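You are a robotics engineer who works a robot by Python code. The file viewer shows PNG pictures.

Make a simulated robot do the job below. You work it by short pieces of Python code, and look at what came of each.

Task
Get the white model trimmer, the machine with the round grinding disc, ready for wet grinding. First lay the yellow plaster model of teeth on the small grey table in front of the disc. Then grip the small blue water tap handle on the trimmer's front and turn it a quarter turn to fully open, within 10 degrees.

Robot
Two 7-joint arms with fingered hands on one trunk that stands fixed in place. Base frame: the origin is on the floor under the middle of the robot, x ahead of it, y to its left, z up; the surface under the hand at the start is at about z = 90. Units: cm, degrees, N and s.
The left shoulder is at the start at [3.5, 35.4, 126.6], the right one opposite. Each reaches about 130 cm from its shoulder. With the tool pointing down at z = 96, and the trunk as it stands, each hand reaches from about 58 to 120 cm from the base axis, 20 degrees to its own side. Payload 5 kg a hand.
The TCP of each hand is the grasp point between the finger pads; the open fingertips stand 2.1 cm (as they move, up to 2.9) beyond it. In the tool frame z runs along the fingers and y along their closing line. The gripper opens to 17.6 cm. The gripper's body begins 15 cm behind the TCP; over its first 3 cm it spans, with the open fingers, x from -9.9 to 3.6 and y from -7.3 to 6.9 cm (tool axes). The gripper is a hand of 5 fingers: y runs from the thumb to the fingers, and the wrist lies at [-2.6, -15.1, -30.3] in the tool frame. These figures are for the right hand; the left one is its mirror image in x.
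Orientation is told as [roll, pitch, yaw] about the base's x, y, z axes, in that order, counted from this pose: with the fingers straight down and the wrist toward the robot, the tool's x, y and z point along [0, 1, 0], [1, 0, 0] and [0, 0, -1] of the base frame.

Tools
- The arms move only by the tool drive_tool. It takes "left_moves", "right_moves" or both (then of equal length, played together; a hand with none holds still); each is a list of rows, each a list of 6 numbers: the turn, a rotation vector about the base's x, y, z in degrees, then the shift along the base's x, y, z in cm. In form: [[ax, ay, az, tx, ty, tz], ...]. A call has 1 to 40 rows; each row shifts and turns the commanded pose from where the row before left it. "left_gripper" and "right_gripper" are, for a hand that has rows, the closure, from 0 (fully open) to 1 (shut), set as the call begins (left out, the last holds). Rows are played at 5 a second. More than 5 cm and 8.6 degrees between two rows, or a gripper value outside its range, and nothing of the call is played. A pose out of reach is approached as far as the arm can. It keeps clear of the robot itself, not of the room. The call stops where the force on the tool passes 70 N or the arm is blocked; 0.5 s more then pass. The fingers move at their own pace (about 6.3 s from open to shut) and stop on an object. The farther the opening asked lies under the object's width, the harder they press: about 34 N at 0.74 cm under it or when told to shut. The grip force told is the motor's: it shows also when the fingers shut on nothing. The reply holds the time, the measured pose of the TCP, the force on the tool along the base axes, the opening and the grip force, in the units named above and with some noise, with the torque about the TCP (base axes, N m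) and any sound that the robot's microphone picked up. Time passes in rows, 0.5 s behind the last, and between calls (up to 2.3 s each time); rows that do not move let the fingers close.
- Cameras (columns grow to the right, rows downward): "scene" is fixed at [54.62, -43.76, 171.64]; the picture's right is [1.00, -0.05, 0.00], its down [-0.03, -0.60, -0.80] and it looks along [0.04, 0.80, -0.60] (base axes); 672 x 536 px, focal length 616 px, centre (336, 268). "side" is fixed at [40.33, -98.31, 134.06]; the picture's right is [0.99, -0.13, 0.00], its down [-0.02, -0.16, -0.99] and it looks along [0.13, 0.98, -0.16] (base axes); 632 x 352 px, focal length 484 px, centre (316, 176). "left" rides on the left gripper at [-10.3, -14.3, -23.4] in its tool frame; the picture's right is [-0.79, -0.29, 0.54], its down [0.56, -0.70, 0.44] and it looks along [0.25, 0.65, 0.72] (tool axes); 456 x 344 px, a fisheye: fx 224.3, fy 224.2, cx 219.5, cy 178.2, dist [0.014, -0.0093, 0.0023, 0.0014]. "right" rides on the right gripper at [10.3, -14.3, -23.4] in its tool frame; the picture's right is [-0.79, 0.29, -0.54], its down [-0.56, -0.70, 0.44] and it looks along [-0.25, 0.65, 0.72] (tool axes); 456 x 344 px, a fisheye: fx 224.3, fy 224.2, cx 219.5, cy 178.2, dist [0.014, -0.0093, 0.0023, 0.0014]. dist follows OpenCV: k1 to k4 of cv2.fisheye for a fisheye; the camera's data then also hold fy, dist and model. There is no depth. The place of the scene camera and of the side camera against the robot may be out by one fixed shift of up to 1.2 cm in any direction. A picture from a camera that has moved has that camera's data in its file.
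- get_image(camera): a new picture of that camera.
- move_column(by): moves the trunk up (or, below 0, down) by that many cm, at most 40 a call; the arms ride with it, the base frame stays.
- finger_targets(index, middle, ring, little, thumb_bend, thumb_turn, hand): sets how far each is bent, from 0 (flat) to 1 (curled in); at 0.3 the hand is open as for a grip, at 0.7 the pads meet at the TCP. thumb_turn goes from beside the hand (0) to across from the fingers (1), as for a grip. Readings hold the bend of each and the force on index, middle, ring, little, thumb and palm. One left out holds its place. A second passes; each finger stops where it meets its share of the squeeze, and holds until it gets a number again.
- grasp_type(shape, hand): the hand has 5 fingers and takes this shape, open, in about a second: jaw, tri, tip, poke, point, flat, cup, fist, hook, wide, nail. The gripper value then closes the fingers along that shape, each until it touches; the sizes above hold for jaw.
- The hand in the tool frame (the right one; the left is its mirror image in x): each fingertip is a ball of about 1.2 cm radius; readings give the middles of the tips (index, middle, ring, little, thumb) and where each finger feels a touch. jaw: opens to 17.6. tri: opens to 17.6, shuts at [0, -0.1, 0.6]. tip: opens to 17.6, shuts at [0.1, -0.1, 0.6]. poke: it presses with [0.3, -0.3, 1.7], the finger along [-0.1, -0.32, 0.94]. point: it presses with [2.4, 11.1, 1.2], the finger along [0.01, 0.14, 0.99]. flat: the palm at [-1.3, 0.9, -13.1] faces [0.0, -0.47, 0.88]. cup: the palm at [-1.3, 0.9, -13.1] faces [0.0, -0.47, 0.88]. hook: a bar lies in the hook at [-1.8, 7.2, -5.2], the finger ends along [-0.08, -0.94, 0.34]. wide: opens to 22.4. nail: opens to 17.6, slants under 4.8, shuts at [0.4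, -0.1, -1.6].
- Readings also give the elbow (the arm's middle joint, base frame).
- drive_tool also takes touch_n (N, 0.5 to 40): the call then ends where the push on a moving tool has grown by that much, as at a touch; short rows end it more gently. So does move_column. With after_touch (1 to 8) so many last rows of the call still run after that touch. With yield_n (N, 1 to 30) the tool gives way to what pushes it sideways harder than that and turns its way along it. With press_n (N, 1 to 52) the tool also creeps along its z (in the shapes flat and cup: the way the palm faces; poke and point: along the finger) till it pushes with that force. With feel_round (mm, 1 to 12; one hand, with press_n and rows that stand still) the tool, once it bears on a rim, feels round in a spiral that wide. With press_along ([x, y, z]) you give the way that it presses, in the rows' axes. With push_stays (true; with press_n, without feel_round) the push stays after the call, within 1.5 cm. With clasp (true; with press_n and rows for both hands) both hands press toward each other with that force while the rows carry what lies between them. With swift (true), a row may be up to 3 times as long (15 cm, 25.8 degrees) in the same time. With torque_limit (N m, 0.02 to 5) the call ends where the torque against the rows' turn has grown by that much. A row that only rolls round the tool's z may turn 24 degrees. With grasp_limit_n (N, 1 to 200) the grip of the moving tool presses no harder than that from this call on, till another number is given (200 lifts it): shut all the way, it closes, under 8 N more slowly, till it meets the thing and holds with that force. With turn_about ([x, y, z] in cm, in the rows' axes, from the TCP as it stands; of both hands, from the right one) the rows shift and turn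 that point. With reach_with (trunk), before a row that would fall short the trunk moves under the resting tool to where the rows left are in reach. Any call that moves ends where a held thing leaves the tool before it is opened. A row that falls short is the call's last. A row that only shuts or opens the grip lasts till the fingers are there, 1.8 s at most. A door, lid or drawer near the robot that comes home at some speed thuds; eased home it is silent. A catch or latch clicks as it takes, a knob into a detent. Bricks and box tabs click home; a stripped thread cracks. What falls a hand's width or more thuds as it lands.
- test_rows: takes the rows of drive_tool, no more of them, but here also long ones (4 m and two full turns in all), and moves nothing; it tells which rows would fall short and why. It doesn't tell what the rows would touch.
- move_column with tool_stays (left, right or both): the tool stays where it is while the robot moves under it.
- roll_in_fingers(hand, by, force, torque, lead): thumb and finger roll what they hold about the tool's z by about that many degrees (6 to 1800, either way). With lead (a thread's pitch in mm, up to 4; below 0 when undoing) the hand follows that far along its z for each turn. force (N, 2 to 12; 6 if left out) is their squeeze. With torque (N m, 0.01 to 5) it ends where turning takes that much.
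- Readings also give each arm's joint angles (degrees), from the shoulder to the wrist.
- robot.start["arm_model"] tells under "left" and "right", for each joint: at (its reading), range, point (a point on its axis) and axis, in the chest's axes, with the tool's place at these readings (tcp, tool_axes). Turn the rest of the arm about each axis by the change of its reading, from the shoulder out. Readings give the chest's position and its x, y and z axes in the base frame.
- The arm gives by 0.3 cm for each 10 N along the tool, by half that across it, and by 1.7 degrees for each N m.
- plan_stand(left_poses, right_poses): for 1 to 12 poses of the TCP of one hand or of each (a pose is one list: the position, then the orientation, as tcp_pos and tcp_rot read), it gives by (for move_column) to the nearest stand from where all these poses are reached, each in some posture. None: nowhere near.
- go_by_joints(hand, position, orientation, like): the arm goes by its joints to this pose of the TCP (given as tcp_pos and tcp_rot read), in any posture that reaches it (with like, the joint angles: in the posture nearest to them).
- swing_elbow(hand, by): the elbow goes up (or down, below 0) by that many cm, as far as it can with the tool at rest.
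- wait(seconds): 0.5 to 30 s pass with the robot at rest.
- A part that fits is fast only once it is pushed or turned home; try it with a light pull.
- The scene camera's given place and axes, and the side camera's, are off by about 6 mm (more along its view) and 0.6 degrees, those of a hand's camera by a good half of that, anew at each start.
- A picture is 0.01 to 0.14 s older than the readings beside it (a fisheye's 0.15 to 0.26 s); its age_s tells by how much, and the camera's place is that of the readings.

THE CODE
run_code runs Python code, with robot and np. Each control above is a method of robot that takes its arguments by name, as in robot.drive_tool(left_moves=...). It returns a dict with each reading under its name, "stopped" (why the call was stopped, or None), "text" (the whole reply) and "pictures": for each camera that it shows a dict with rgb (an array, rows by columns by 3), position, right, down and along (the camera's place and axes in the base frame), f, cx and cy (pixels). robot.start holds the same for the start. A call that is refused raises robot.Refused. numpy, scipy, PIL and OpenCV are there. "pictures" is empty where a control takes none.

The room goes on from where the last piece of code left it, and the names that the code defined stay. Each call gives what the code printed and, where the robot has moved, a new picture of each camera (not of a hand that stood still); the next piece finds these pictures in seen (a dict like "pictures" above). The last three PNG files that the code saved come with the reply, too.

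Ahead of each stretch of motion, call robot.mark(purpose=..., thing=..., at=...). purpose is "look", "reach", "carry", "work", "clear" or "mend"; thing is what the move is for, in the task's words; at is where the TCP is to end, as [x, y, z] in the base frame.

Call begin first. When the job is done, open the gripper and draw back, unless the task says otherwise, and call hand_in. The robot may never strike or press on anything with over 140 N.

Request:
begin()

```text
The code runs in /workdir/runs/start0.
time_s: 0.0
left_tcp_pos: [68.8, 61.12, 123.03]
left_tcp_rot: [0.2, 0.2, -0.1]
left_ft_force: [0.0, -0.5, 0.4]
left_torque: [0.01, 0.04, 0.01]
left_finger_gap: 17.56
left_grip_force: 0.1
left_shape: jaw
left_bend: [0.3, 0.3, 0.3, 0.3, 0.3, 0.97]
left_finger forces: [0.0, 0.0, 0.1, 0.0, 0.0, 0.1]
left_fingertips: [[-1.07, 10.01, 0.56], [1.85, 10.01, 0.71], [4.78, 10.11, -0.03], [7.47, 9.82, -3.09], [-0.06, -10.13, 0.41]]
left_joint angles: [65.4, 62.3, -15.6, 108.5, 68.7, -107.9, 24.7]
left_elbow: [26.18, 79.28, 118.22]
right_tcp_pos: [86.05, 3.91, 125.21]
right_tcp_rot: [0.0, 0.1, 0.0]
right_ft_force: [0.6, 0.5, 0.5]
right_torque: [0.0, 0.01, 0.0]
right_finger_gap: 17.56
right_grip_force: 0.1
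right_shape: jaw
right_bend: [0.3, 0.3, 0.3, 0.3, 0.3, 0.97]
right_finger forces: [0.1, 0.0, 0.1, 0.0, 0.0, 0.0]
right_fingertips: [[1.06, 10.01, 0.6], [-1.94, 10.0, 0.76], [-4.82, 10.13, 0.04], [-7.53, 9.75, -3.22], [-0.05, -10.07, 0.38]]
right_joint angles: [112.1, 8.3, -81.1, 74.8, -109.7, 90.7, -115.0]
right_elbow: [50.34, -39.15, 143.22]
trunk travel left (down, up): [-42.5, 37.6]
chest position: [3.34, -0.01, 126.61]
chest axes: [[0.9974, -0.0001, -0.0725], [0.0001, 1.0, -0.0001], [0.0725, 0.0001, 0.9974]]
at 0 s; pictures: scene, right, left, side
```

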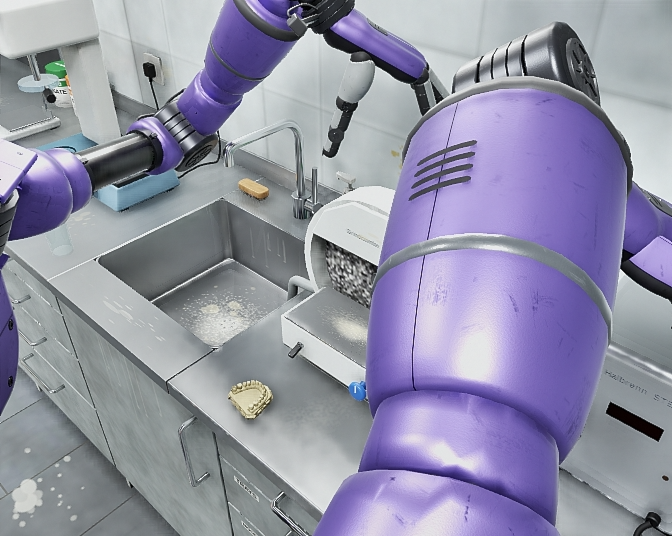

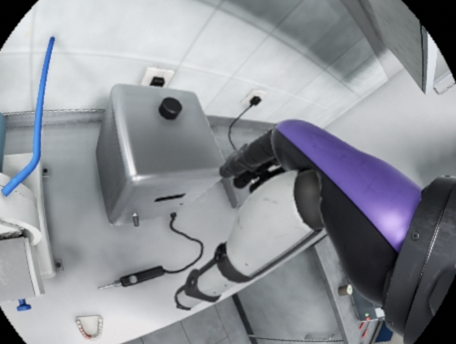

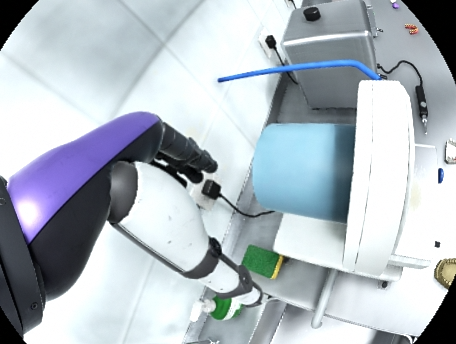

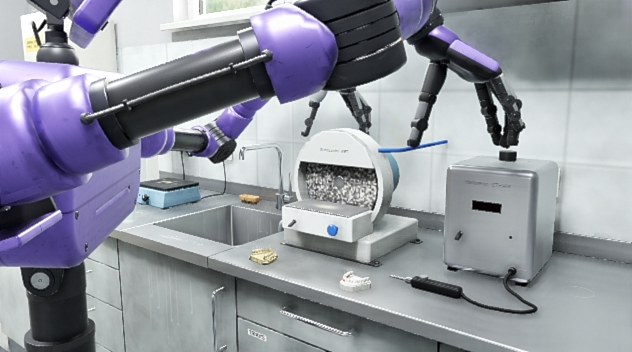

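```python
from PIL import Image
import cv2, json
print(robot.start.keys())
P=robot.start['pictures']
for k,v in P.items():
    print(k,{a:(b if a!='rgb' else b.shape) for a,b in v.items()})
print(robot.start['arm_model'])
def crop(p,box,s,name):
    im=Image.fromarray(p['rgb']).crop(box); im=im.resize((im.width*s,im.height*s),Image.BICUBIC); im.save(name)
crop(P['scene'],(200,250,400,450),5,'a.png')
crop(P['side'],(230,110,440,310),5,'b.png')
crop(P['left'],(340,100,456,320),5,'c.png')
```

```text
dict_keys(['stopped', 'text', 'time_s', 'left_tcp_pos', 'left_tcp_rot', 'left_ft_force', 'left_torque', 'left_finger_gap', 'left_grip_force', 'left_shape', 'left_bend', 'left_finger forces', 'left_fingertips', 'left_joint angles', 'left_elbow', 'right_tcp_pos', 'right_tcp_rot', 'right_ft_force', 'right_torque', 'right_finger_gap', 'right_grip_force', 'right_shape', 'right_bend', 'right_finger forces', 'right_fingertips', 'right_joint angles', 'right_elbow', 'trunk travel left (down, up)', 'chest position', 'chest axes', 'pictures', 'arm_model'])
scene {'position': array([ 54.62, -43.76, 171.64]), 'right': array([ 0.9988, -0.0486,  0.    ]), 'down': array([-0.0292, -0.5997, -0.7997]), 'along': array([ 0.0389,  0.7988, -0.6004]), 'f': 616.4, 'cx': 336.0, 'cy': 268.0, 'age_s': 0.085, 'rgb': (536, 672, 3)}
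right {'position': array([ 71.9 ,  14.21, 148.76]), 'right': array([ 0.2865, -0.7902,  0.5418]), 'down': array([-0.7029, -0.5576, -0.4417]), 'along': array([ 0.6511, -0.2543, -0.7151]), 'f': 224.3, 'cx': 219.5, 'cy': 178.2, 'fy': 224.2, 'dist': array([ 0.014 , -0.0093,  0.0023,  0.0014]), 'model': 'fisheye', 'age_s': 0.197, 'rgb': (344, 456, 3)}
left {'position': array([ 54.58,  50.69, 146.4 ]), 'right': array([-0.2882, -0.7891, -0.5425]), 'down': array([-0.7049,  0.5583, -0.4376]), 'along': array([ 0.6482,  0.2563, -0.7172]), 'f': 224.3, 'cx': 219.5, 'cy': 178.2, 'fy': 224.2, 'dist': array([ 0.014 , -0.0093,  0.0023,  0.0014]), 'model': 'fisheye', 'age_s': 0.193, 'rgb': (344, 456, 3)}
side {'position': array([ 40.33, -98.31, 134.06]), 'right': array([ 0.9913, -0.1317,  0.    ]), 'down': array([-0.0215, -0.162 , -0.9866]), 'along': array([ 0.1299,  0.978 , -0.1634]), 'f': 483.6, 'cx': 316.0, 'cy': 176.0, 'age_s': 0.051, 'rgb': (352, 632, 3)}
{'left': {'at': [65.44, 62.33, -15.63, 108.52, 68.73, -107.86, 24.74], 'range': [[-66.0, 170.0], [-23.0, 147.0], [-147.0, 147.0], [2.0, 144.0], [-164.0, 164.0], [-115.0, 115.0], [-172.0, 172.0]], 'point': [[0.16, 26.82, -0.04], [0.16, 35.4, -0.04], [6.53, 48.66, -2.84], [23.61, 79.15, -6.48], [32.28, 76.19, 5.65], [46.05, 63.65, 30.85], [49.72, 63.67, 26.75]], 'axis': [[0.0, -1.0, -0.0001], [0.4024, -0.0001, 0.9155], [-0.4251, -0.8857, 0.1867], [0.6724, -0.4471, -0.5899], [-0.4395, 0.4001, -0.8042], [-0.3111, -0.9077, -0.2816], [-0.6673, -0.0023, 0.7448]], 'slides': [False, False, False, False, False, False, False], 'tcp': [63.64, 61.11, 1.96], 'tool_axes': [[-0.0007, 1.0, 0.0025], [0.9964, 0.0004, 0.0847], [0.0847, 0.0026, -0.9964]]}, 'right': {'at': [112.13, 8.27, -81.12, 74.84, -109.74, 90.71, -115.04], 'range': [[-66.0, 170.0], [-23.0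, 147.0], [-147.0, 147.0], [2.0, 144.0], [-164.0, 164.0], [-115.0, 115.0], [-172.0, 172.0]], 'point': [[0.16, -26.85, -0.05], [0.16, -35.43, -0.05], [13.81, -37.58, 5.73], [45.91, -39.02, 19.95], [53.59, -27.11, 25.43], [63.2, 1.28, 34.58], [66.88, 1.27, 30.49]], 'axis': [[0.0, -1.0, -0.0001], [0.3902, 0.0001, -0.9208], [0.9112, -0.1439, 0.3861], [-0.4059, -0.1529, 0.901], [0.3065, 0.906, 0.2919], [-0.6733, 0.4231, -0.6063], [0.669, -0.0006, -0.7433]], 'slides': [False, False, False, False, False, False, False], 'tcp': [80.85, 3.88, 5.73], 'tool_axes': [[0.0002, 1.0, -0.0006], [0.9962, -0.0002, 0.0869], [0.0869, -0.0006, -0.9962]]}}
at 0 s; pictures: a.png, b.png, c.png
```

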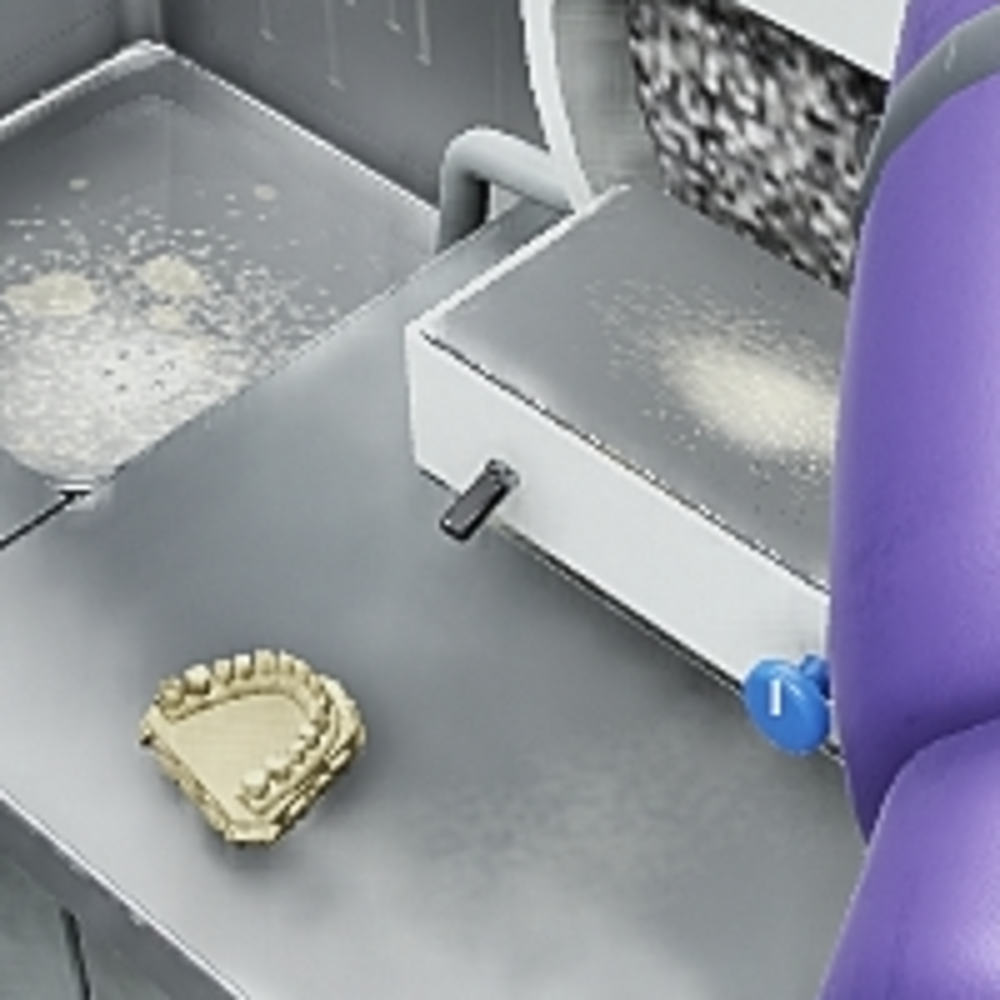

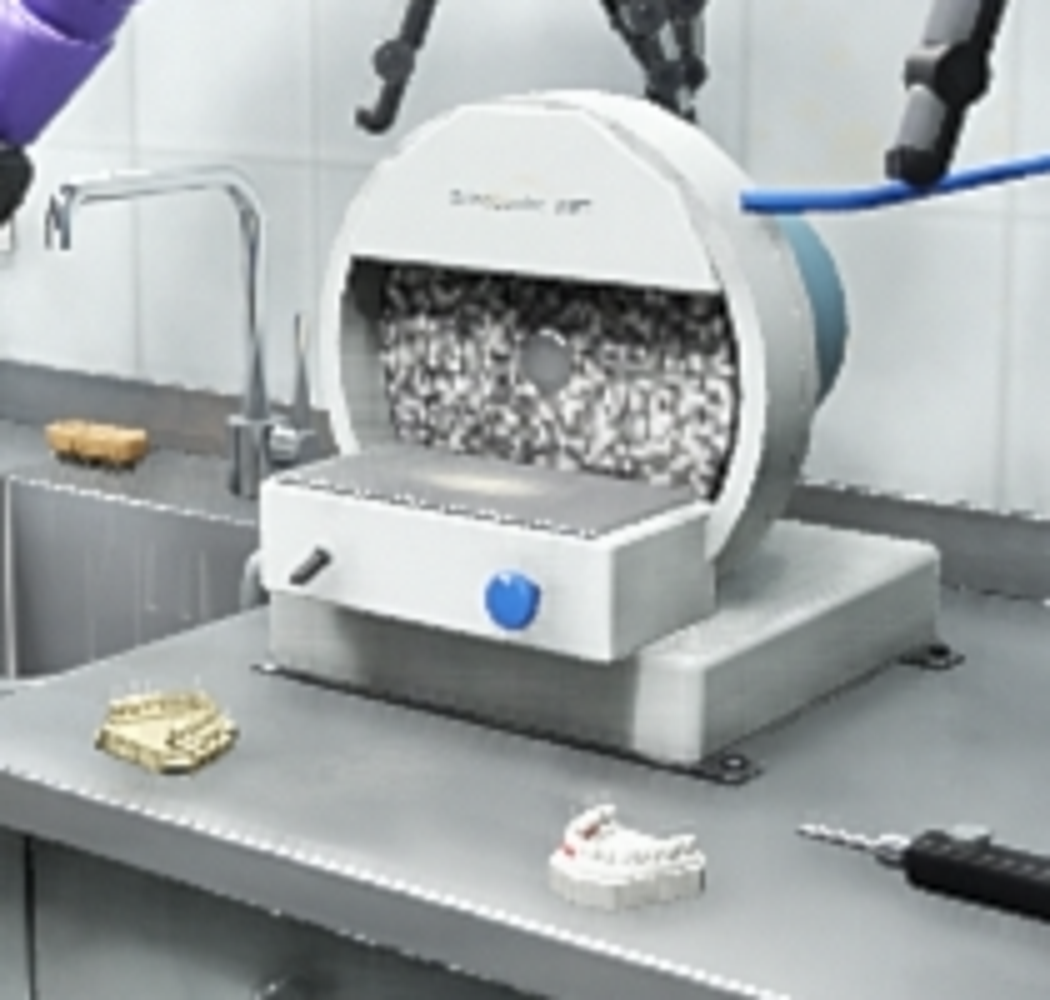

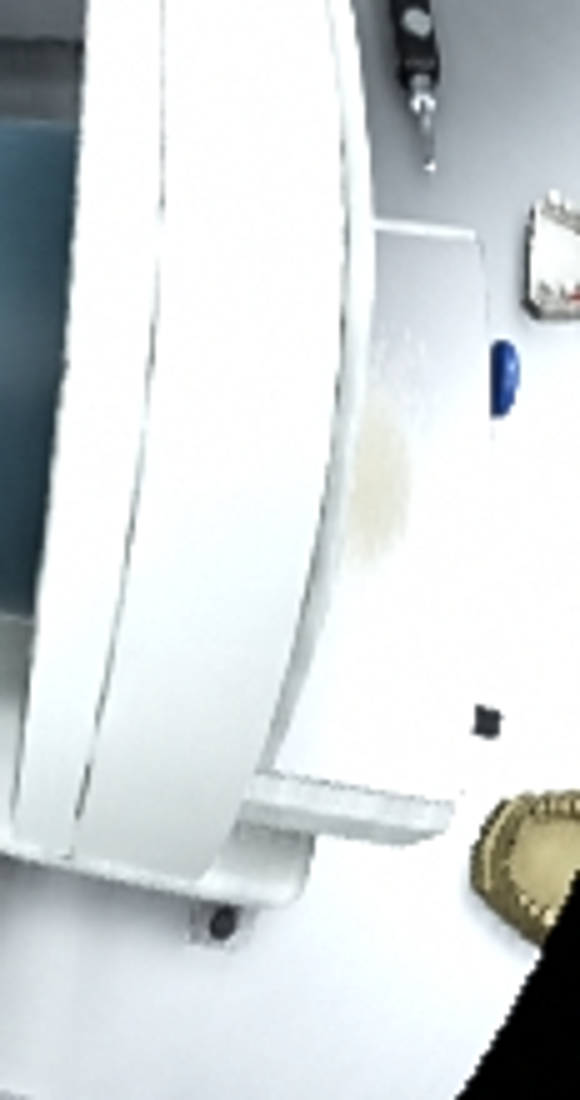

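```python
from scipy.spatial.transform import Rotation as Rot
def ray(p,u,v):
    if p.get('model')=='fisheye':
        K=np.array([[p['f'],0,p['cx']],[0,p['fy'],p['cy']],[0,0,1.]])
        x=(u-p['cx'])/p['f']; y=(v-p['cy'])/p['fy']; td=np.hypot(x,y); k=p['dist']; t=td
        for i in range(30):
            t=td/(1+k[0]*t**2+k[1]*t**4+k[2]*t**6+k[3]*t**8)
        d=np.array([np.sin(t)*x/td,np.sin(t)*y/td,np.cos(t)])
    else:
        d=np.array([(u-p['cx'])/p['f'],(v-p['cy'])/p['f'],1])
    w=d[0]*np.array(p['right'])+d[1]*np.array(p['down'])+d[2]*np.array(p['along'])
    return np.array(p['position'],float),w/np.linalg.norm(w)
def proj(p,X):
    X=np.array(X,float)-p['position']; x,y,z=X@p['right'],X@p['down'],X@p['along']
    if p.get('model')=='fisheye':
        r=np.hypot(x,y); t=np.arctan2(r,z); k=p['dist']; td=t*(1+k[0]*t**2+k[1]*t**4+k[2]*t**6+k[3]*t**8)
        return np.stack([p['cx']+p['f']*td*x/r,p['cy']+p['fy']*td*y/r],-1)
    return np.stack([p['cx']+p['f']*x/z,p['cy']+p['f']*y/z],-1)
def tri(*obs):
    A=np.zeros((3,3));b=np.zeros(3);R=[ray(*o) for o in obs]
    for o,d in R:
        M=np.eye(3)-np.outer(d,d);A+=M;b+=M@o
    X=np.linalg.solve(A,b)
    return X.round(2),[round(float(np.linalg.norm(np.cross(X-o,d))),2) for o,d in R]
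def onz(p,u,v,z):
    o,d=ray(p,u,v); return (o+d*(z-o[2])/d[2]).round(2)
S,D,L,Rr=P['scene'],P['side'],P['left'],P['right']
s=lambda u,v:(S,200+u/5-.5,250+v/5-.5)
d=lambda u,v:(D,230+u/5-.5,110+v/5-.5)
l=lambda u,v:(L,340+u/5-.5,100+v/5-.5)
print('model',tri(s(252,745),d(168,730)))
print('tap',tri(s(783,708),d(510,600)),tri(s(783,708),d(510,600),l(512,378)))
print('tblFL',tri(s(412,325),d(263,480)),tri(s(412,325),d(263,480),l(455,802)))
print('tblFR',tri(d(610,545),l(478,232)))
print('switch tip',tri(s(453,530),d(297,578)))
print('white',tri(d(625,865),(Rr,90,326)))
crop(Rr,(0,170,140,344),6,'a.png')
crop(S,(215,365,285,435),14,'b.png')
crop(S,(335,368,380,413),20,'c.png')
```

```text
model (array([43.09, 26.78, 91.78]), [0.45, 0.45])
tap (array([ 60.41,  19.92, 100.3 ]), [0.38, 0.38]) (array([60.96, 21.43, 99.42]), [0.61, 0.81, 0.75])
tblFL (array([ 48.86,  34.48, 103.57]), [0.51, 0.51]) (array([ 49.38,  36.1 , 102.72]), [0.54, 1.08, 1.04])
tblFR (array([ 65.92,  20.33, 103.16]), [0.65, 0.65])
switch tip (array([50.21, 28.99, 99.35]), [0.4, 0.4])
white (array([64.05,  9.12, 90.13]), [0.19, 0.19])
at 0 s; pictures: a.png, b.png, c.png
```

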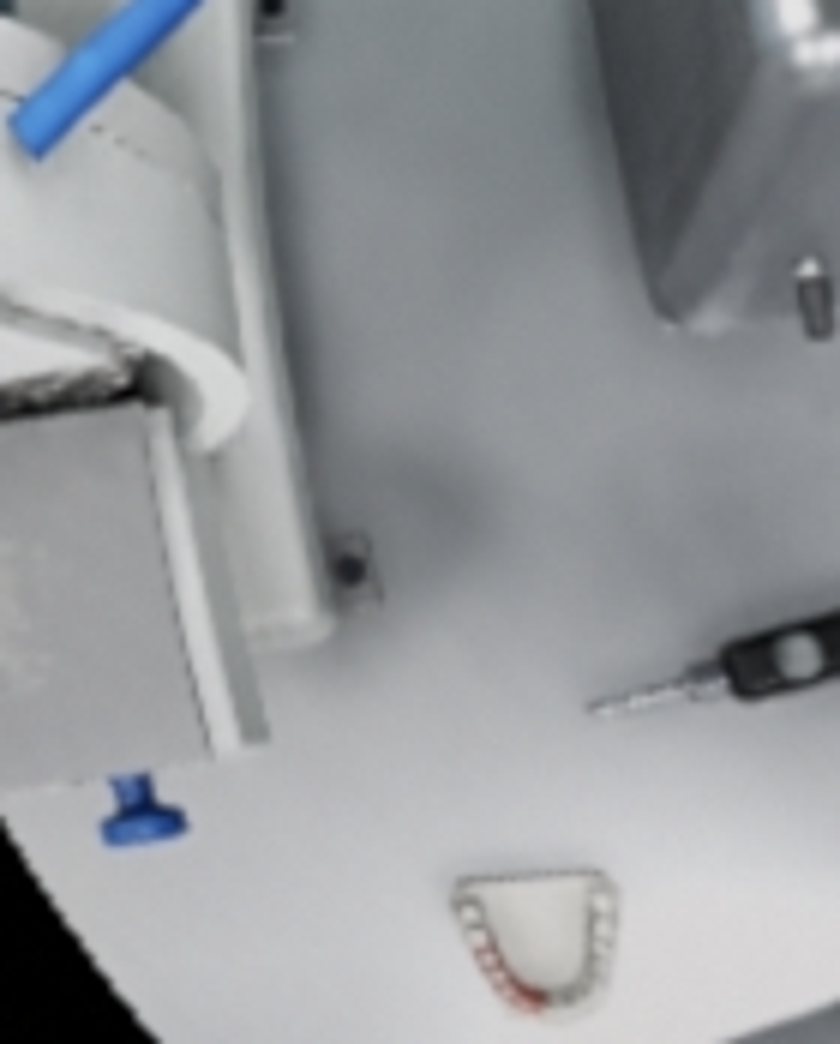

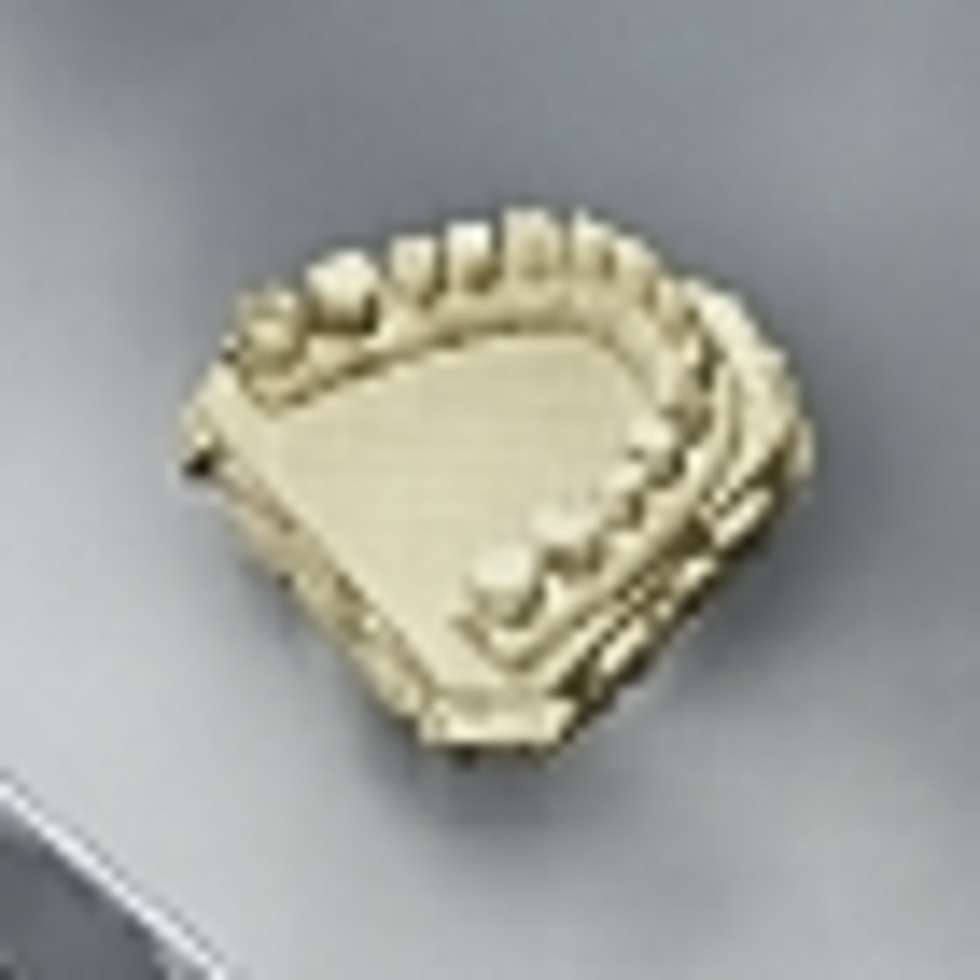

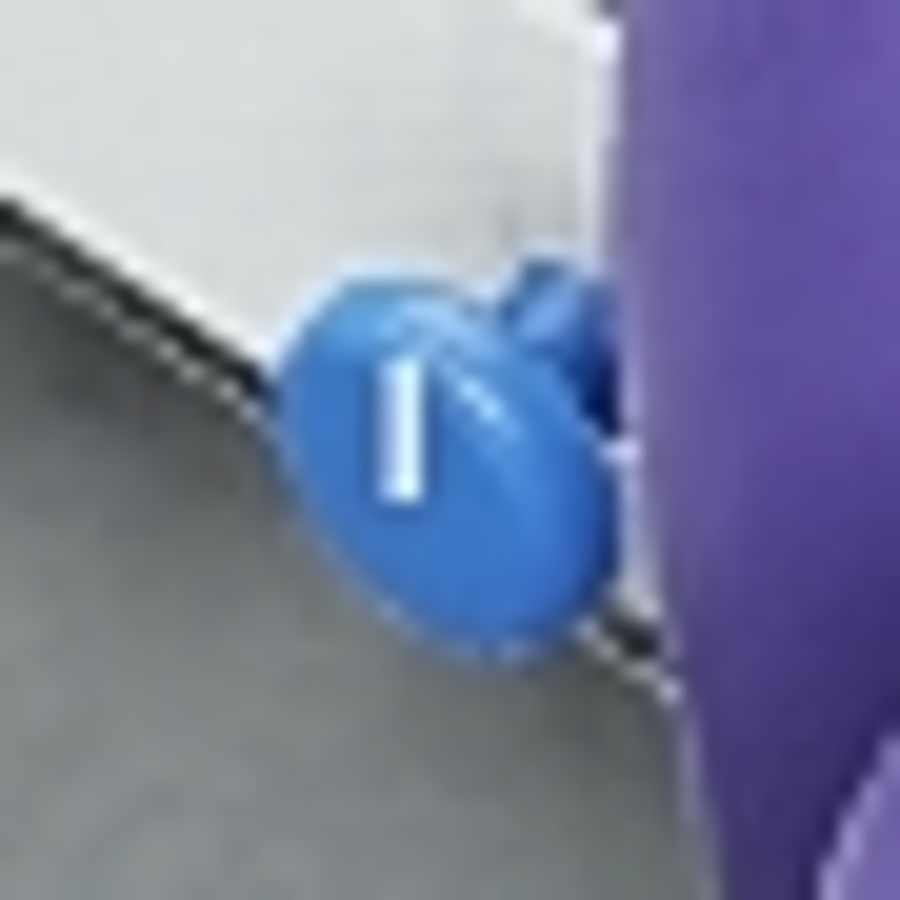

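```python
def avg(cam,n=6):
    ims=[]
    for i in range(n):
        r=robot.get_image(camera=cam); p=r['pictures'][cam]; ims.append(p['rgb'].astype(float))
    p=dict(p); p['rgb']=np.mean(ims,0).round().astype(np.uint8); return p
S,D,L,Rr=[avg(c,4) for c in ('scene','side','left','right')]
print(robot.get_image(camera='side')['text'])
a=onz(S,168,380,90); b=onz(S,320,513,90); print(a,b,np.degrees(np.arctan2(*(b-a)[1::-1])))
a=onz(S,47,280,90); print(a,np.degrees(np.arctan2(*(b-a)[1::-1])))
a=onz(*s(425,333),103);b=onz(*s(828,590),103);c=onz(*s(628,188),103);e=onz(*s(845,292),103);print(a,b,c,e,np.degrees(np.arctan2(*(b-a)[1::-1])))
r=lambda u,v:(Rr,u/6-.5,170+v/6-.5)
print('tblFR',tri(d(592,535),r(213,757),l(475,242)))
print('tap',tri(d(513,600),r(143,828),l(503,378)),tri(r(143,828),l(503,378)))
print('screw',tri(d(735,762),r(350,567)))
print('tool tip',tri(d(798,830),r(590,712),l(430,170)))
print('hose',tri(d(745,202),r(25,140)))
crop(D,(275,120,405,275),7,'a.png')
crop(S,(270,170,400,410),5,'b.png')
crop(D,(380,0,560,170),6,'c.png')
```

```text
taken
[28.49 33.21 90.  ] [54.74  6.18 90.  ] -45.8387296497876
[-2.37 63.59 90.  ] -45.15009338574124
[ 49.77  34.54 103.  ] [ 62.27  22.08 103.  ] [ 56.85  42.   103.  ] [ 64.06  35.96 103.  ] -44.90817991912832
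tblFR (array([ 65.37,  21.37, 103.6 ]), [0.88, 0.14, 0.87])
tap (array([61.27, 22.78, 99.86]), [0.69, 0.31, 0.71]) (array([ 61.63,  22.93, 100.98]), [0.1, 0.1])
screw (array([73.12, 22.67, 90.1 ]), [0.33, 0.33])
tool tip (array([73.67, 11.22, 91.03]), [0.82, 0.17, 0.81])
hose (array([ 74.97,  29.89, 119.48]), [0.36, 0.36])
at 0 s; pictures: a.png, b.png, c.png
```

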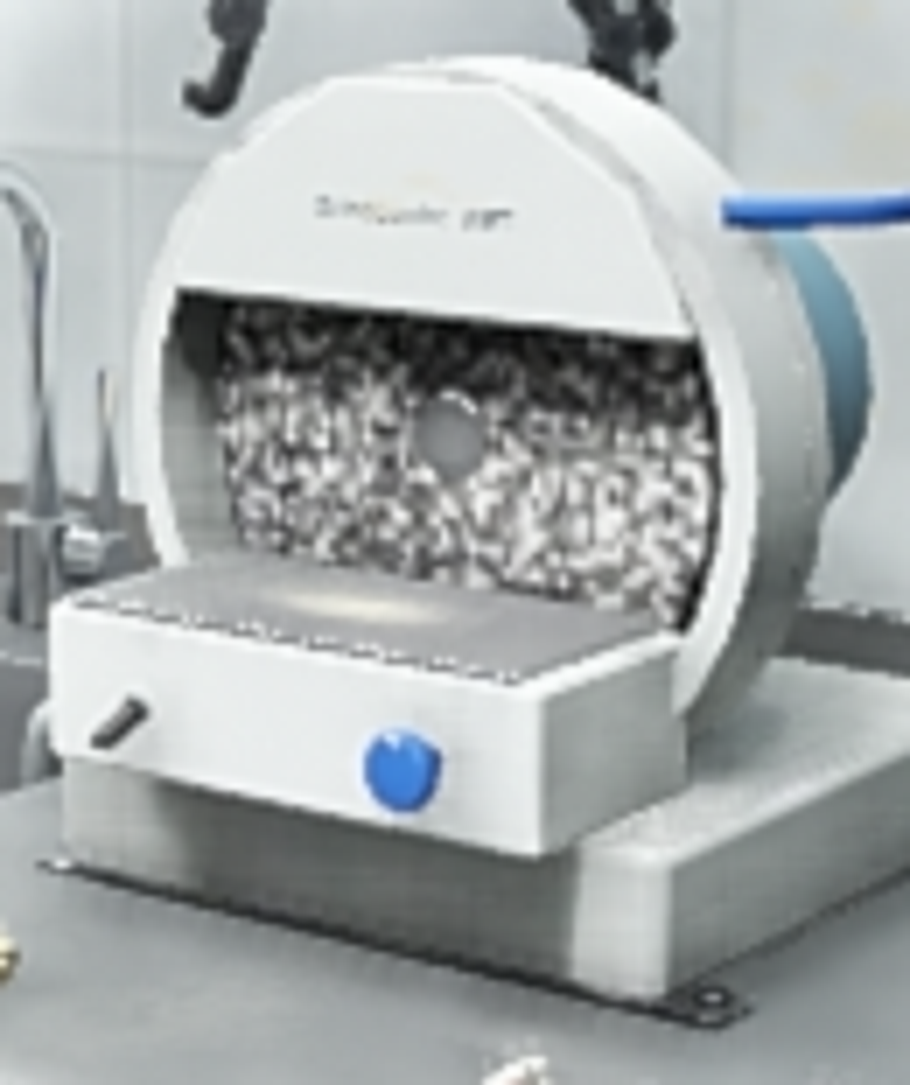

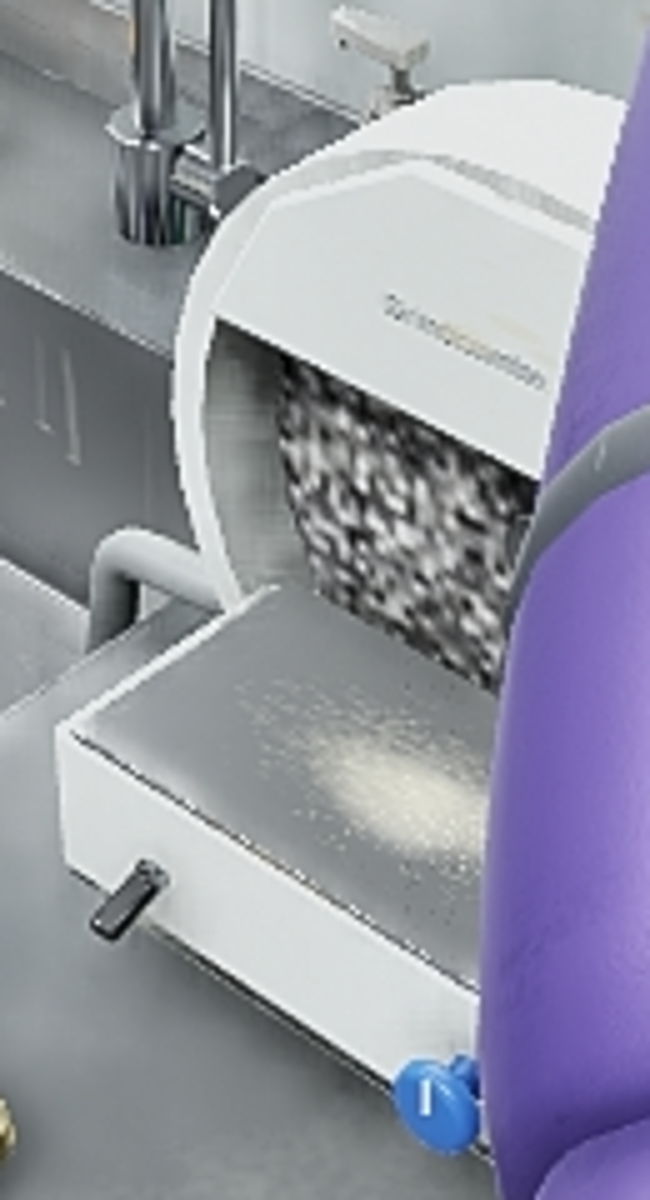

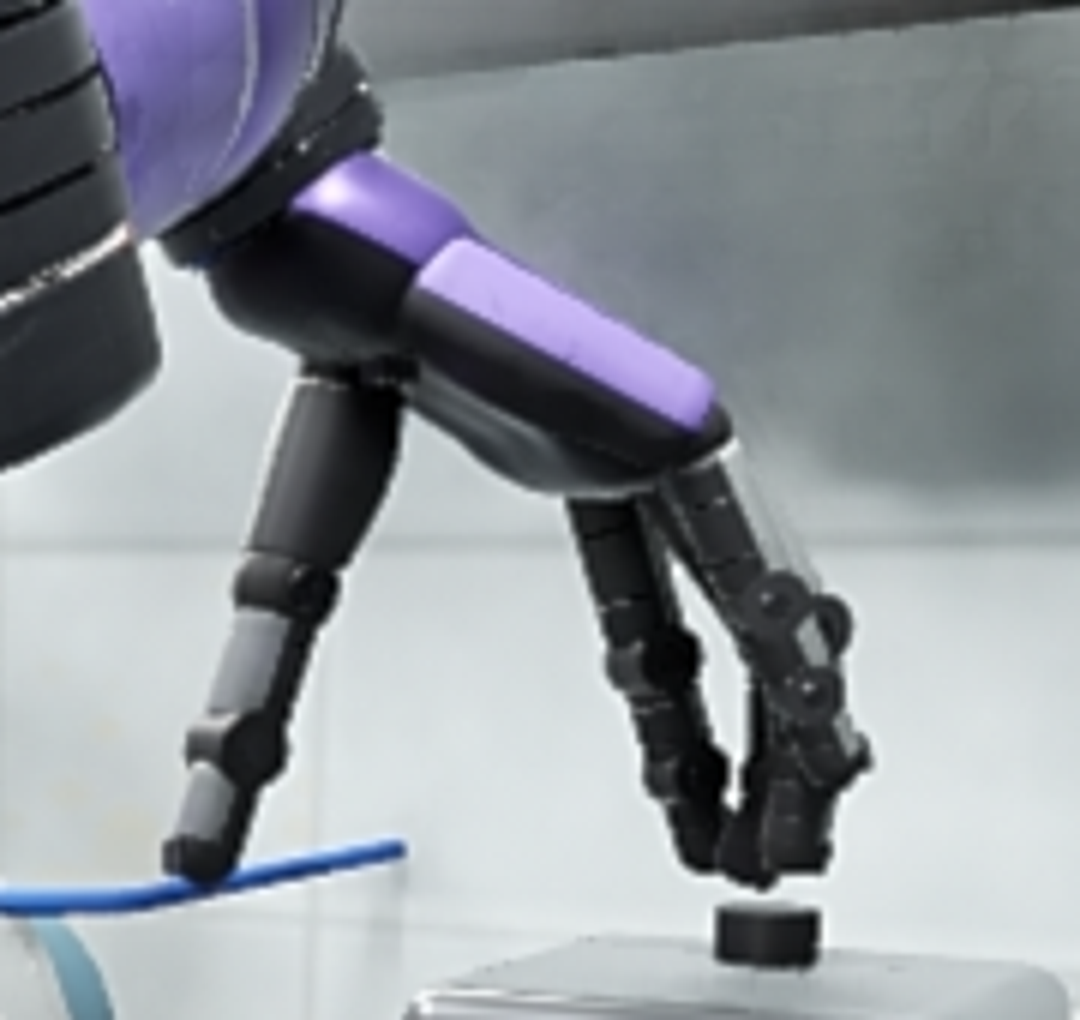

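```python
R0=np.array([[0,1,0],[1,0,0],[0,0,-1.]]).T
def Rof(rpy): return Rot.from_euler('xyz',rpy,degrees=True).as_matrix()@R0
def rpyof(R): return Rot.from_matrix(R@R0.T).as_euler('xyz',degrees=True)
def tips(st,h): return np.array(st[h+'_tcp_pos'])+np.array(st[h+'_fingertips'])@Rof(st[h+'_tcp_rot']).T
U=np.array([1,1,0])/2**.5;V=np.array([-1,1,0])/2**.5;W=np.array([0,0,1.])
M=np.array([U,V,W]); uvw=lambda X:(np.array(X)@M.T).round(2); xyz=lambda q:np.array(q,float)@M
st=robot.start
def show(p,box,sc,name,pts=(),rad=0):
    im=np.array(Image.fromarray(p['rgb']).crop(box).resize(((box[2]-box[0])*sc,(box[3]-box[1])*sc),Image.BICUBIC))
    for X in pts:
        q=(proj(p,X)+.5-np.array(box[:2]))*sc
        if abs(q).max()>1e4: continue
        c=tuple(int(round(a)) for a in q)
        cv2.circle(im,c,2,(255,0,0),-1)
        if rad: cv2.circle(im,c,int(rad*p['f']/np.linalg.norm(X-p['position'])*sc),(255,0,0),1)
    Image.fromarray(im).save(name)
T=np.vstack([tips(st,'left'),tips(st,'right')])
show(D,(290,90,540,170),6,'a.png',T,1.2)
show(S,(290,100,370,200),10,'b.png',T,1.2)
m=lambda u,v:(S,215+u/14-.5,365+v/14-.5)
for n,(u,v,z) in dict(bl_top=(195,420,91.5),bl_bot=(195,475,90),br_top=(430,690,91.5),br_bot=(425,742,90),br2_bot=(555,748,90),br2_top=(570,690,91.5),r_bot=(810,470,90),r_top=(795,410,91.5),front=(715,290,91.5),molL=(270,305,93),molR=(505,570,93),inc=(655,265,93),canL=(530,215,93),canR=(680,395,93)).items():
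    X=onz(*m(u,v),z); print(n,X,uvw(X))
s2=lambda u,v:(S,270+u/5-.5,170+v/5-.5); d2=lambda u,v:(D,275+u/7-.5,120+v/7-.5)
for n,o in dict(hoodL=(s2(217,318),d2(177,290)),topL=(s2(410,165),d2(335,78)),tFL=(s2(72,735),d2(70,603)),tBL=(s2(280,588),d2(215,555)),boxb=(s2(67,868),d2(52,752))).items():
    X,e=tri(*o);print(n,X,uvw(X),e)
print(uvw([61,21.7,100]),uvw([65.4,21.4,103]),uvw(st['left_tcp_pos']),uvw(st['right_tcp_pos']),uvw([28.5,33.2,90]),uvw([64,9,90]))
```

```text
bl_top [39.8  27.96 91.5 ] [47.91 -8.37 91.5 ]
bl_bot [39.6  28.41 90.  ] [48.09 -7.91 90.  ]
br_top [42.94 23.65 91.5 ] [ 47.09 -13.64  91.5 ]
br_bot [42.71 24.13 90.  ] [ 47.26 -13.14  90.  ]
br2_bot [44.26 23.96 90.  ] [ 48.24 -14.35  90.  ]
br2_top [44.58 23.57 91.5 ] [ 48.19 -14.86  91.5 ]
r_bot [47.15 28.13 90.  ] [ 53.23 -13.45  90.  ]
r_top [47.07 27.77 91.5 ] [ 52.92 -13.65  91.5 ]
front [46.02 29.76 91.5 ] [ 53.58 -11.5   91.5 ]
molL [40.82 28.4  93.  ] [48.95 -8.78 93.  ]
molR [43.91 24.13 93.  ] [ 48.11 -13.99  93.  ]
inc [45.43 28.82 93.  ] [ 52.5  -11.75  93.  ]
canL [43.87 29.72 93.  ] [ 52.04 -10.01  93.  ]
canR [45.83 26.73 93.  ] [ 51.31 -13.51  93.  ]
hoodL [ 54.51  41.21 115.23] [ 67.68  -9.4  115.23] [0.44, 0.44]
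topL [ 60.32  35.27 124.45] [ 67.59 -17.71 124.45] [0.46, 0.46]
tFL [ 49.35  33.76 103.7 ] [ 58.77 -11.02 103.7 ] [0.37, 0.37]
tBL [ 56.26  41.08 103.89] [ 68.83 -10.73 103.89] [0.65, 0.65]
boxb [48.72 33.93 97.51] [ 58.44 -10.46  97.51] [0.52, 0.52]
[ 58.48 -27.79 100.  ] [ 61.38 -31.11 103.  ] [ 91.87  -5.43 123.03] [ 63.61 -58.08 125.21] [43.63  3.32 90.  ] [ 51.62 -38.89  90.  ]
at 0 s; pictures: a.png, b.png
```

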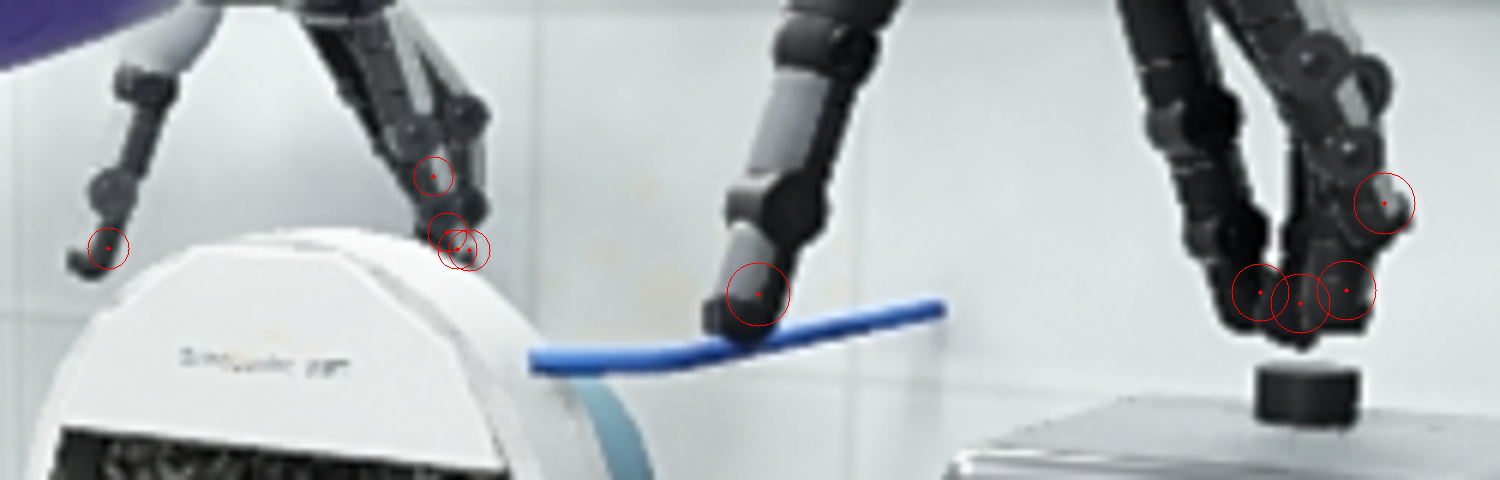

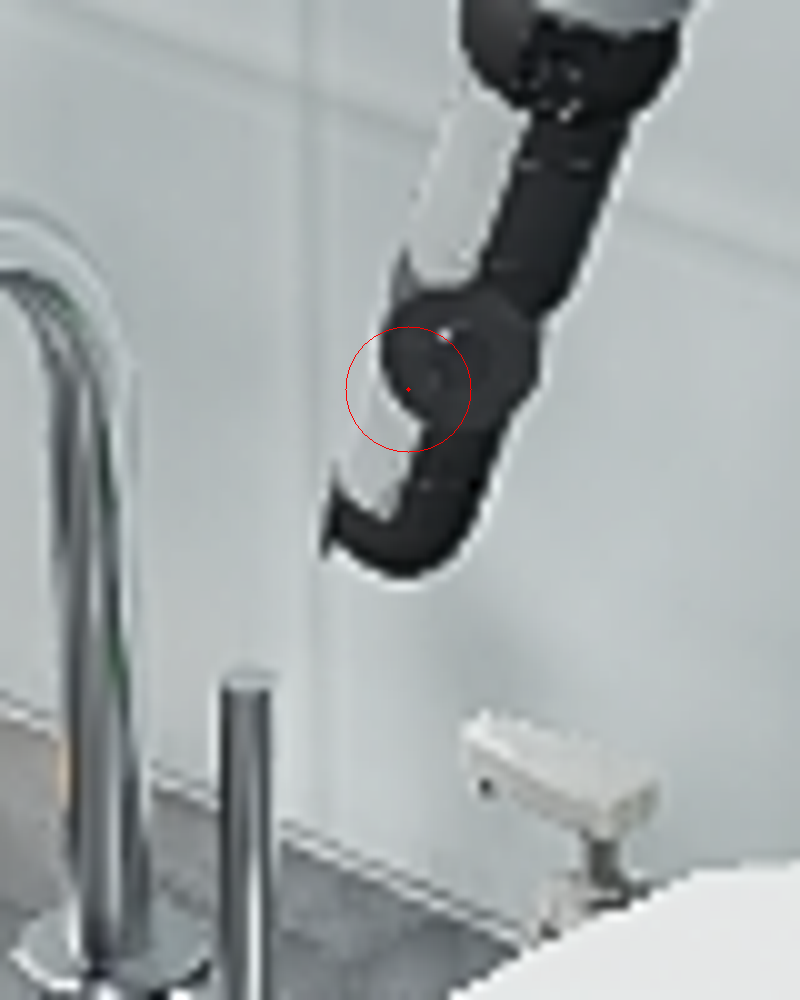

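```python
from scipy.optimize import least_squares
for p,n in ((S,'scene'),(D,'side'),(L,'left'),(Rr,'right')): p['name']=n
CAMS=['scene','side','left','right']
def corr(p,c):
    A=np.array([p['right'],p['down'],p['along']]).T
    B=A@Rot.from_rotvec(np.radians(c[3:])).as_matrix()
    q=dict(p);q['position']=p['position']+A@c[:3];q['right'],q['down'],q['along']=B.T;return q
known=[(T[4],(S,290+39.8-.5,100+50.8-.5),1.5),(T[4],(D,290+95/6-.5,90+258/6-.5),1),(T[9],(D,290+748/6-.5,90+308/6-.5),1),(T[6],(D,290+1295/6-.5,90+318/6-.5),1),(T[5],(D,290+1250/6-.5,90+302/6-.5),1)]
feat=dict(
 tap=[(S,335+415/20-.5,368+490/20-.5),d2(397,772),r(145,833),l(512,378)],
 tFL=[s2(72,735),d2(70,603)],
 tFR=[d2(517,680),r(213,757),l(475,242)],
 boxFL=[s2(57,727),d2(50,605),l(455,802)],
 hoodL=[s2(217,318),d2(177,290)],topL=[s2(410,165),d2(335,78)],
 sw=[s2(102,930),d2(99,741),l(494,722)],
 screw=[d(735,762),r(350,567)],screwL=[d2(62,862),l(222,920)],
 tool=[d(798,830),r(590,712),l(430,170)],hose=[d2(725,212),r(25,140)],
 knob=[(D,380+768/6-.5,908/6-.5),(Rr,171,105.5),(L,312,11.5)],
 hoseend=[(D,380+403/6-.5,850/6-.5),(Rr,52,38),(L,219,80)],
)
def bundle(feat,known,zfix={}):
    names=list(feat); X0=np.array([tri(*feat[n])[0] for n in names])
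    def res(x):
        C=dict(zip(CAMS,x[:24].reshape(4,6)));X=x[24:].reshape(-1,3);o=[]
        for c in CAMS:
            o+=list(C[c]/(np.array([.8,.8,1,.45,.45,.45]) if c in('scene','side') else np.array([.25,.25,.3,.3,.3,.3])))
        for n,Xi in zip(names,X):
            for p,u,v in feat[n]: o+=list((proj(corr(p,C[p['name']]),Xi)-[u,v])/.7)
            if n in zfix:o.append((Xi[2]-zfix[n][0])/zfix[n][1])
        for Xi,(p,u,v),sg in known:o+=list((proj(corr(p,C[p['name']]),Xi)-[u,v])/sg)
        return np.array(o)
    sol=least_squares(res,np.r_[np.zeros(24),X0.ravel()],loss='soft_l1')
    C=dict(zip(CAMS,sol.x[:24].reshape(4,6)));X=dict(zip(names,sol.x[24:].reshape(-1,3)))
    for c in CAMS:print(c,C[c].round(2))
    for n in names:print(n,X[n].round(2),uvw(X[n]),[np.round(proj(corr(p,C[p['name']]),X[n])-[u,v],1).tolist() for p,u,v in feat[n]])
    print([np.round(proj(corr(p,C[p['name']]),Xi)-[u,v],1).tolist() for Xi,(p,u,v),sg in known])
    return C,X
C,FX=bundle(feat,known)
cc=lambda o:(corr(o[0],C[o[0]['name']]),)+tuple(o[1:])
for n,(u,v,z) in dict(bl_top=(195,420,91.5),bl_bot=(195,475,90),br_top=(430,690,91.5),br_bot=(425,742,90),br2_bot=(555,748,90),br2_top=(570,690,91.5),r_bot=(810,470,90),r_top=(795,410,91.5),front=(715,290,91.5),molL=(270,305,93),molR=(505,570,93),inc=(655,265,93),canL=(530,215,93),canR=(680,395,93)).items():
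    X=onz(*cc(m(u,v)),z); print(n,X,uvw(X))
print(tri(cc(s(252,745)),cc(d(168,730))))
crop(D,(243,240,285,272),22,'a.png');crop(L,(425,250,456,295),22,'b.png');crop(S,(220,372,280,427),17,'c.png')
```

```text
scene [ 0.07 -1.06  0.8   0.58  0.1  -0.09]
side [ 0.16 -0.33  1.33  0.11  0.29  0.04]
left [-0.    0.46 -0.25 -0.34  0.13  0.07]
right [ 0.22  0.03 -0.29  0.1   0.   -0.03]
tap [ 61.08  22.71 100.18] [ 59.26 -27.13 100.18] [[-0.1, -0.3], [-0.3, 0.1], [0.5, 0.4], [-1.6, -0.2]]
tFL [ 50.04  36.79 103.79] [ 61.39  -9.37 103.79] [[0.2, 0.0], [-0.3, -0.1]]
tFR [ 65.36  21.4  103.89] [ 61.35 -31.08 103.89] [[-0.1, -0.0], [0.1, -0.3], [0.3, 0.1]]
boxFL [ 49.56  37.01 103.89] [ 61.21  -8.87 103.89] [[0.3, 0.4], [0.8, -0.8], [0.3, 1.3]]
hoodL [ 55.29  44.39 115.46] [ 70.48  -7.71 115.46] [[0.1, 0.0], [-0.1, -0.0]]
topL [ 61.18  38.32 124.76] [ 70.35 -16.16 124.76] [[-0.0, -0.0], [0.1, 0.0]]
sw [50.84 32.2  99.16] [ 58.72 -13.17  99.16] [[-0.3, -0.1], [-0.2, 0.2], [-0.2, -0.4]]
screw [73.33 22.39 91.05] [ 67.68 -36.02  91.05] [[0.0, 0.0], [-0.0, 0.0]]
screwL [50.6  44.73 90.46] [67.4  -4.15 90.46] [[1.2, 0.0], [0.3, 0.5]]
tool [73.56 11.33 91.42] [ 60.03 -44.    91.42] [[0.2, 0.1], [-0.4, 0.2], [-0.0, -0.2]]
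hose [ 75.13  29.54 120.07] [ 74.02 -32.24 120.07] [[0.3, 0.0], [-0.1, 0.1]]
knob [106.33  18.96 120.37] [ 88.6  -61.78 120.37] [[-0.3, 0.4], [0.2, -0.1], [-0.1, -0.2]]
hoseend [103.4   50.8  120.12] [109.04 -37.19 120.12] [[0.0, 0.1], [-0.0, -0.4], [0.3, 0.1]]
[[-0.3, -0.5], [-0.8, -0.1], [-0.4, -0.4], [-0.3, -0.5], [0.3, 0.3]]
bl_top [40.  31.  91.5] [50.2  -6.36 91.5 ]
bl_bot [39.81 31.46 90.  ] [50.4 -5.9 90. ]
br_top [43.18 26.6  91.5 ] [ 49.34 -11.72  91.5 ]
br_bot [42.96 27.08 90.  ] [ 49.53 -11.23  90.  ]
br2_bot [44.54 26.92 90.  ] [ 50.53 -12.46  90.  ]
br2_top [44.85 26.52 91.5 ] [ 50.47 -12.96  91.5 ]
r_bot [47.45 31.18 90.  ] [ 55.6 -11.5  90. ]
r_top [47.37 30.82 91.5 ] [ 55.29 -11.7   91.5 ]
front [46.3  32.85 91.5 ] [55.97 -9.51 91.5 ]
molL [41.03 31.46 93.  ] [51.26 -6.77 93.  ]
molR [44.16 27.1  93.  ] [ 50.39 -12.06  93.  ]
inc [45.7 31.9 93. ] [54.87 -9.76 93.  ]
canL [44.12 32.81 93.  ] [54.4 -8.  93. ]
canR [46.11 29.76 93.  ] [ 53.65 -11.56  93.  ]
(array([43.73, 29.74, 91.71]), [0.06, 0.06])
at 0 s; pictures: a.png, b.png, c.png
```

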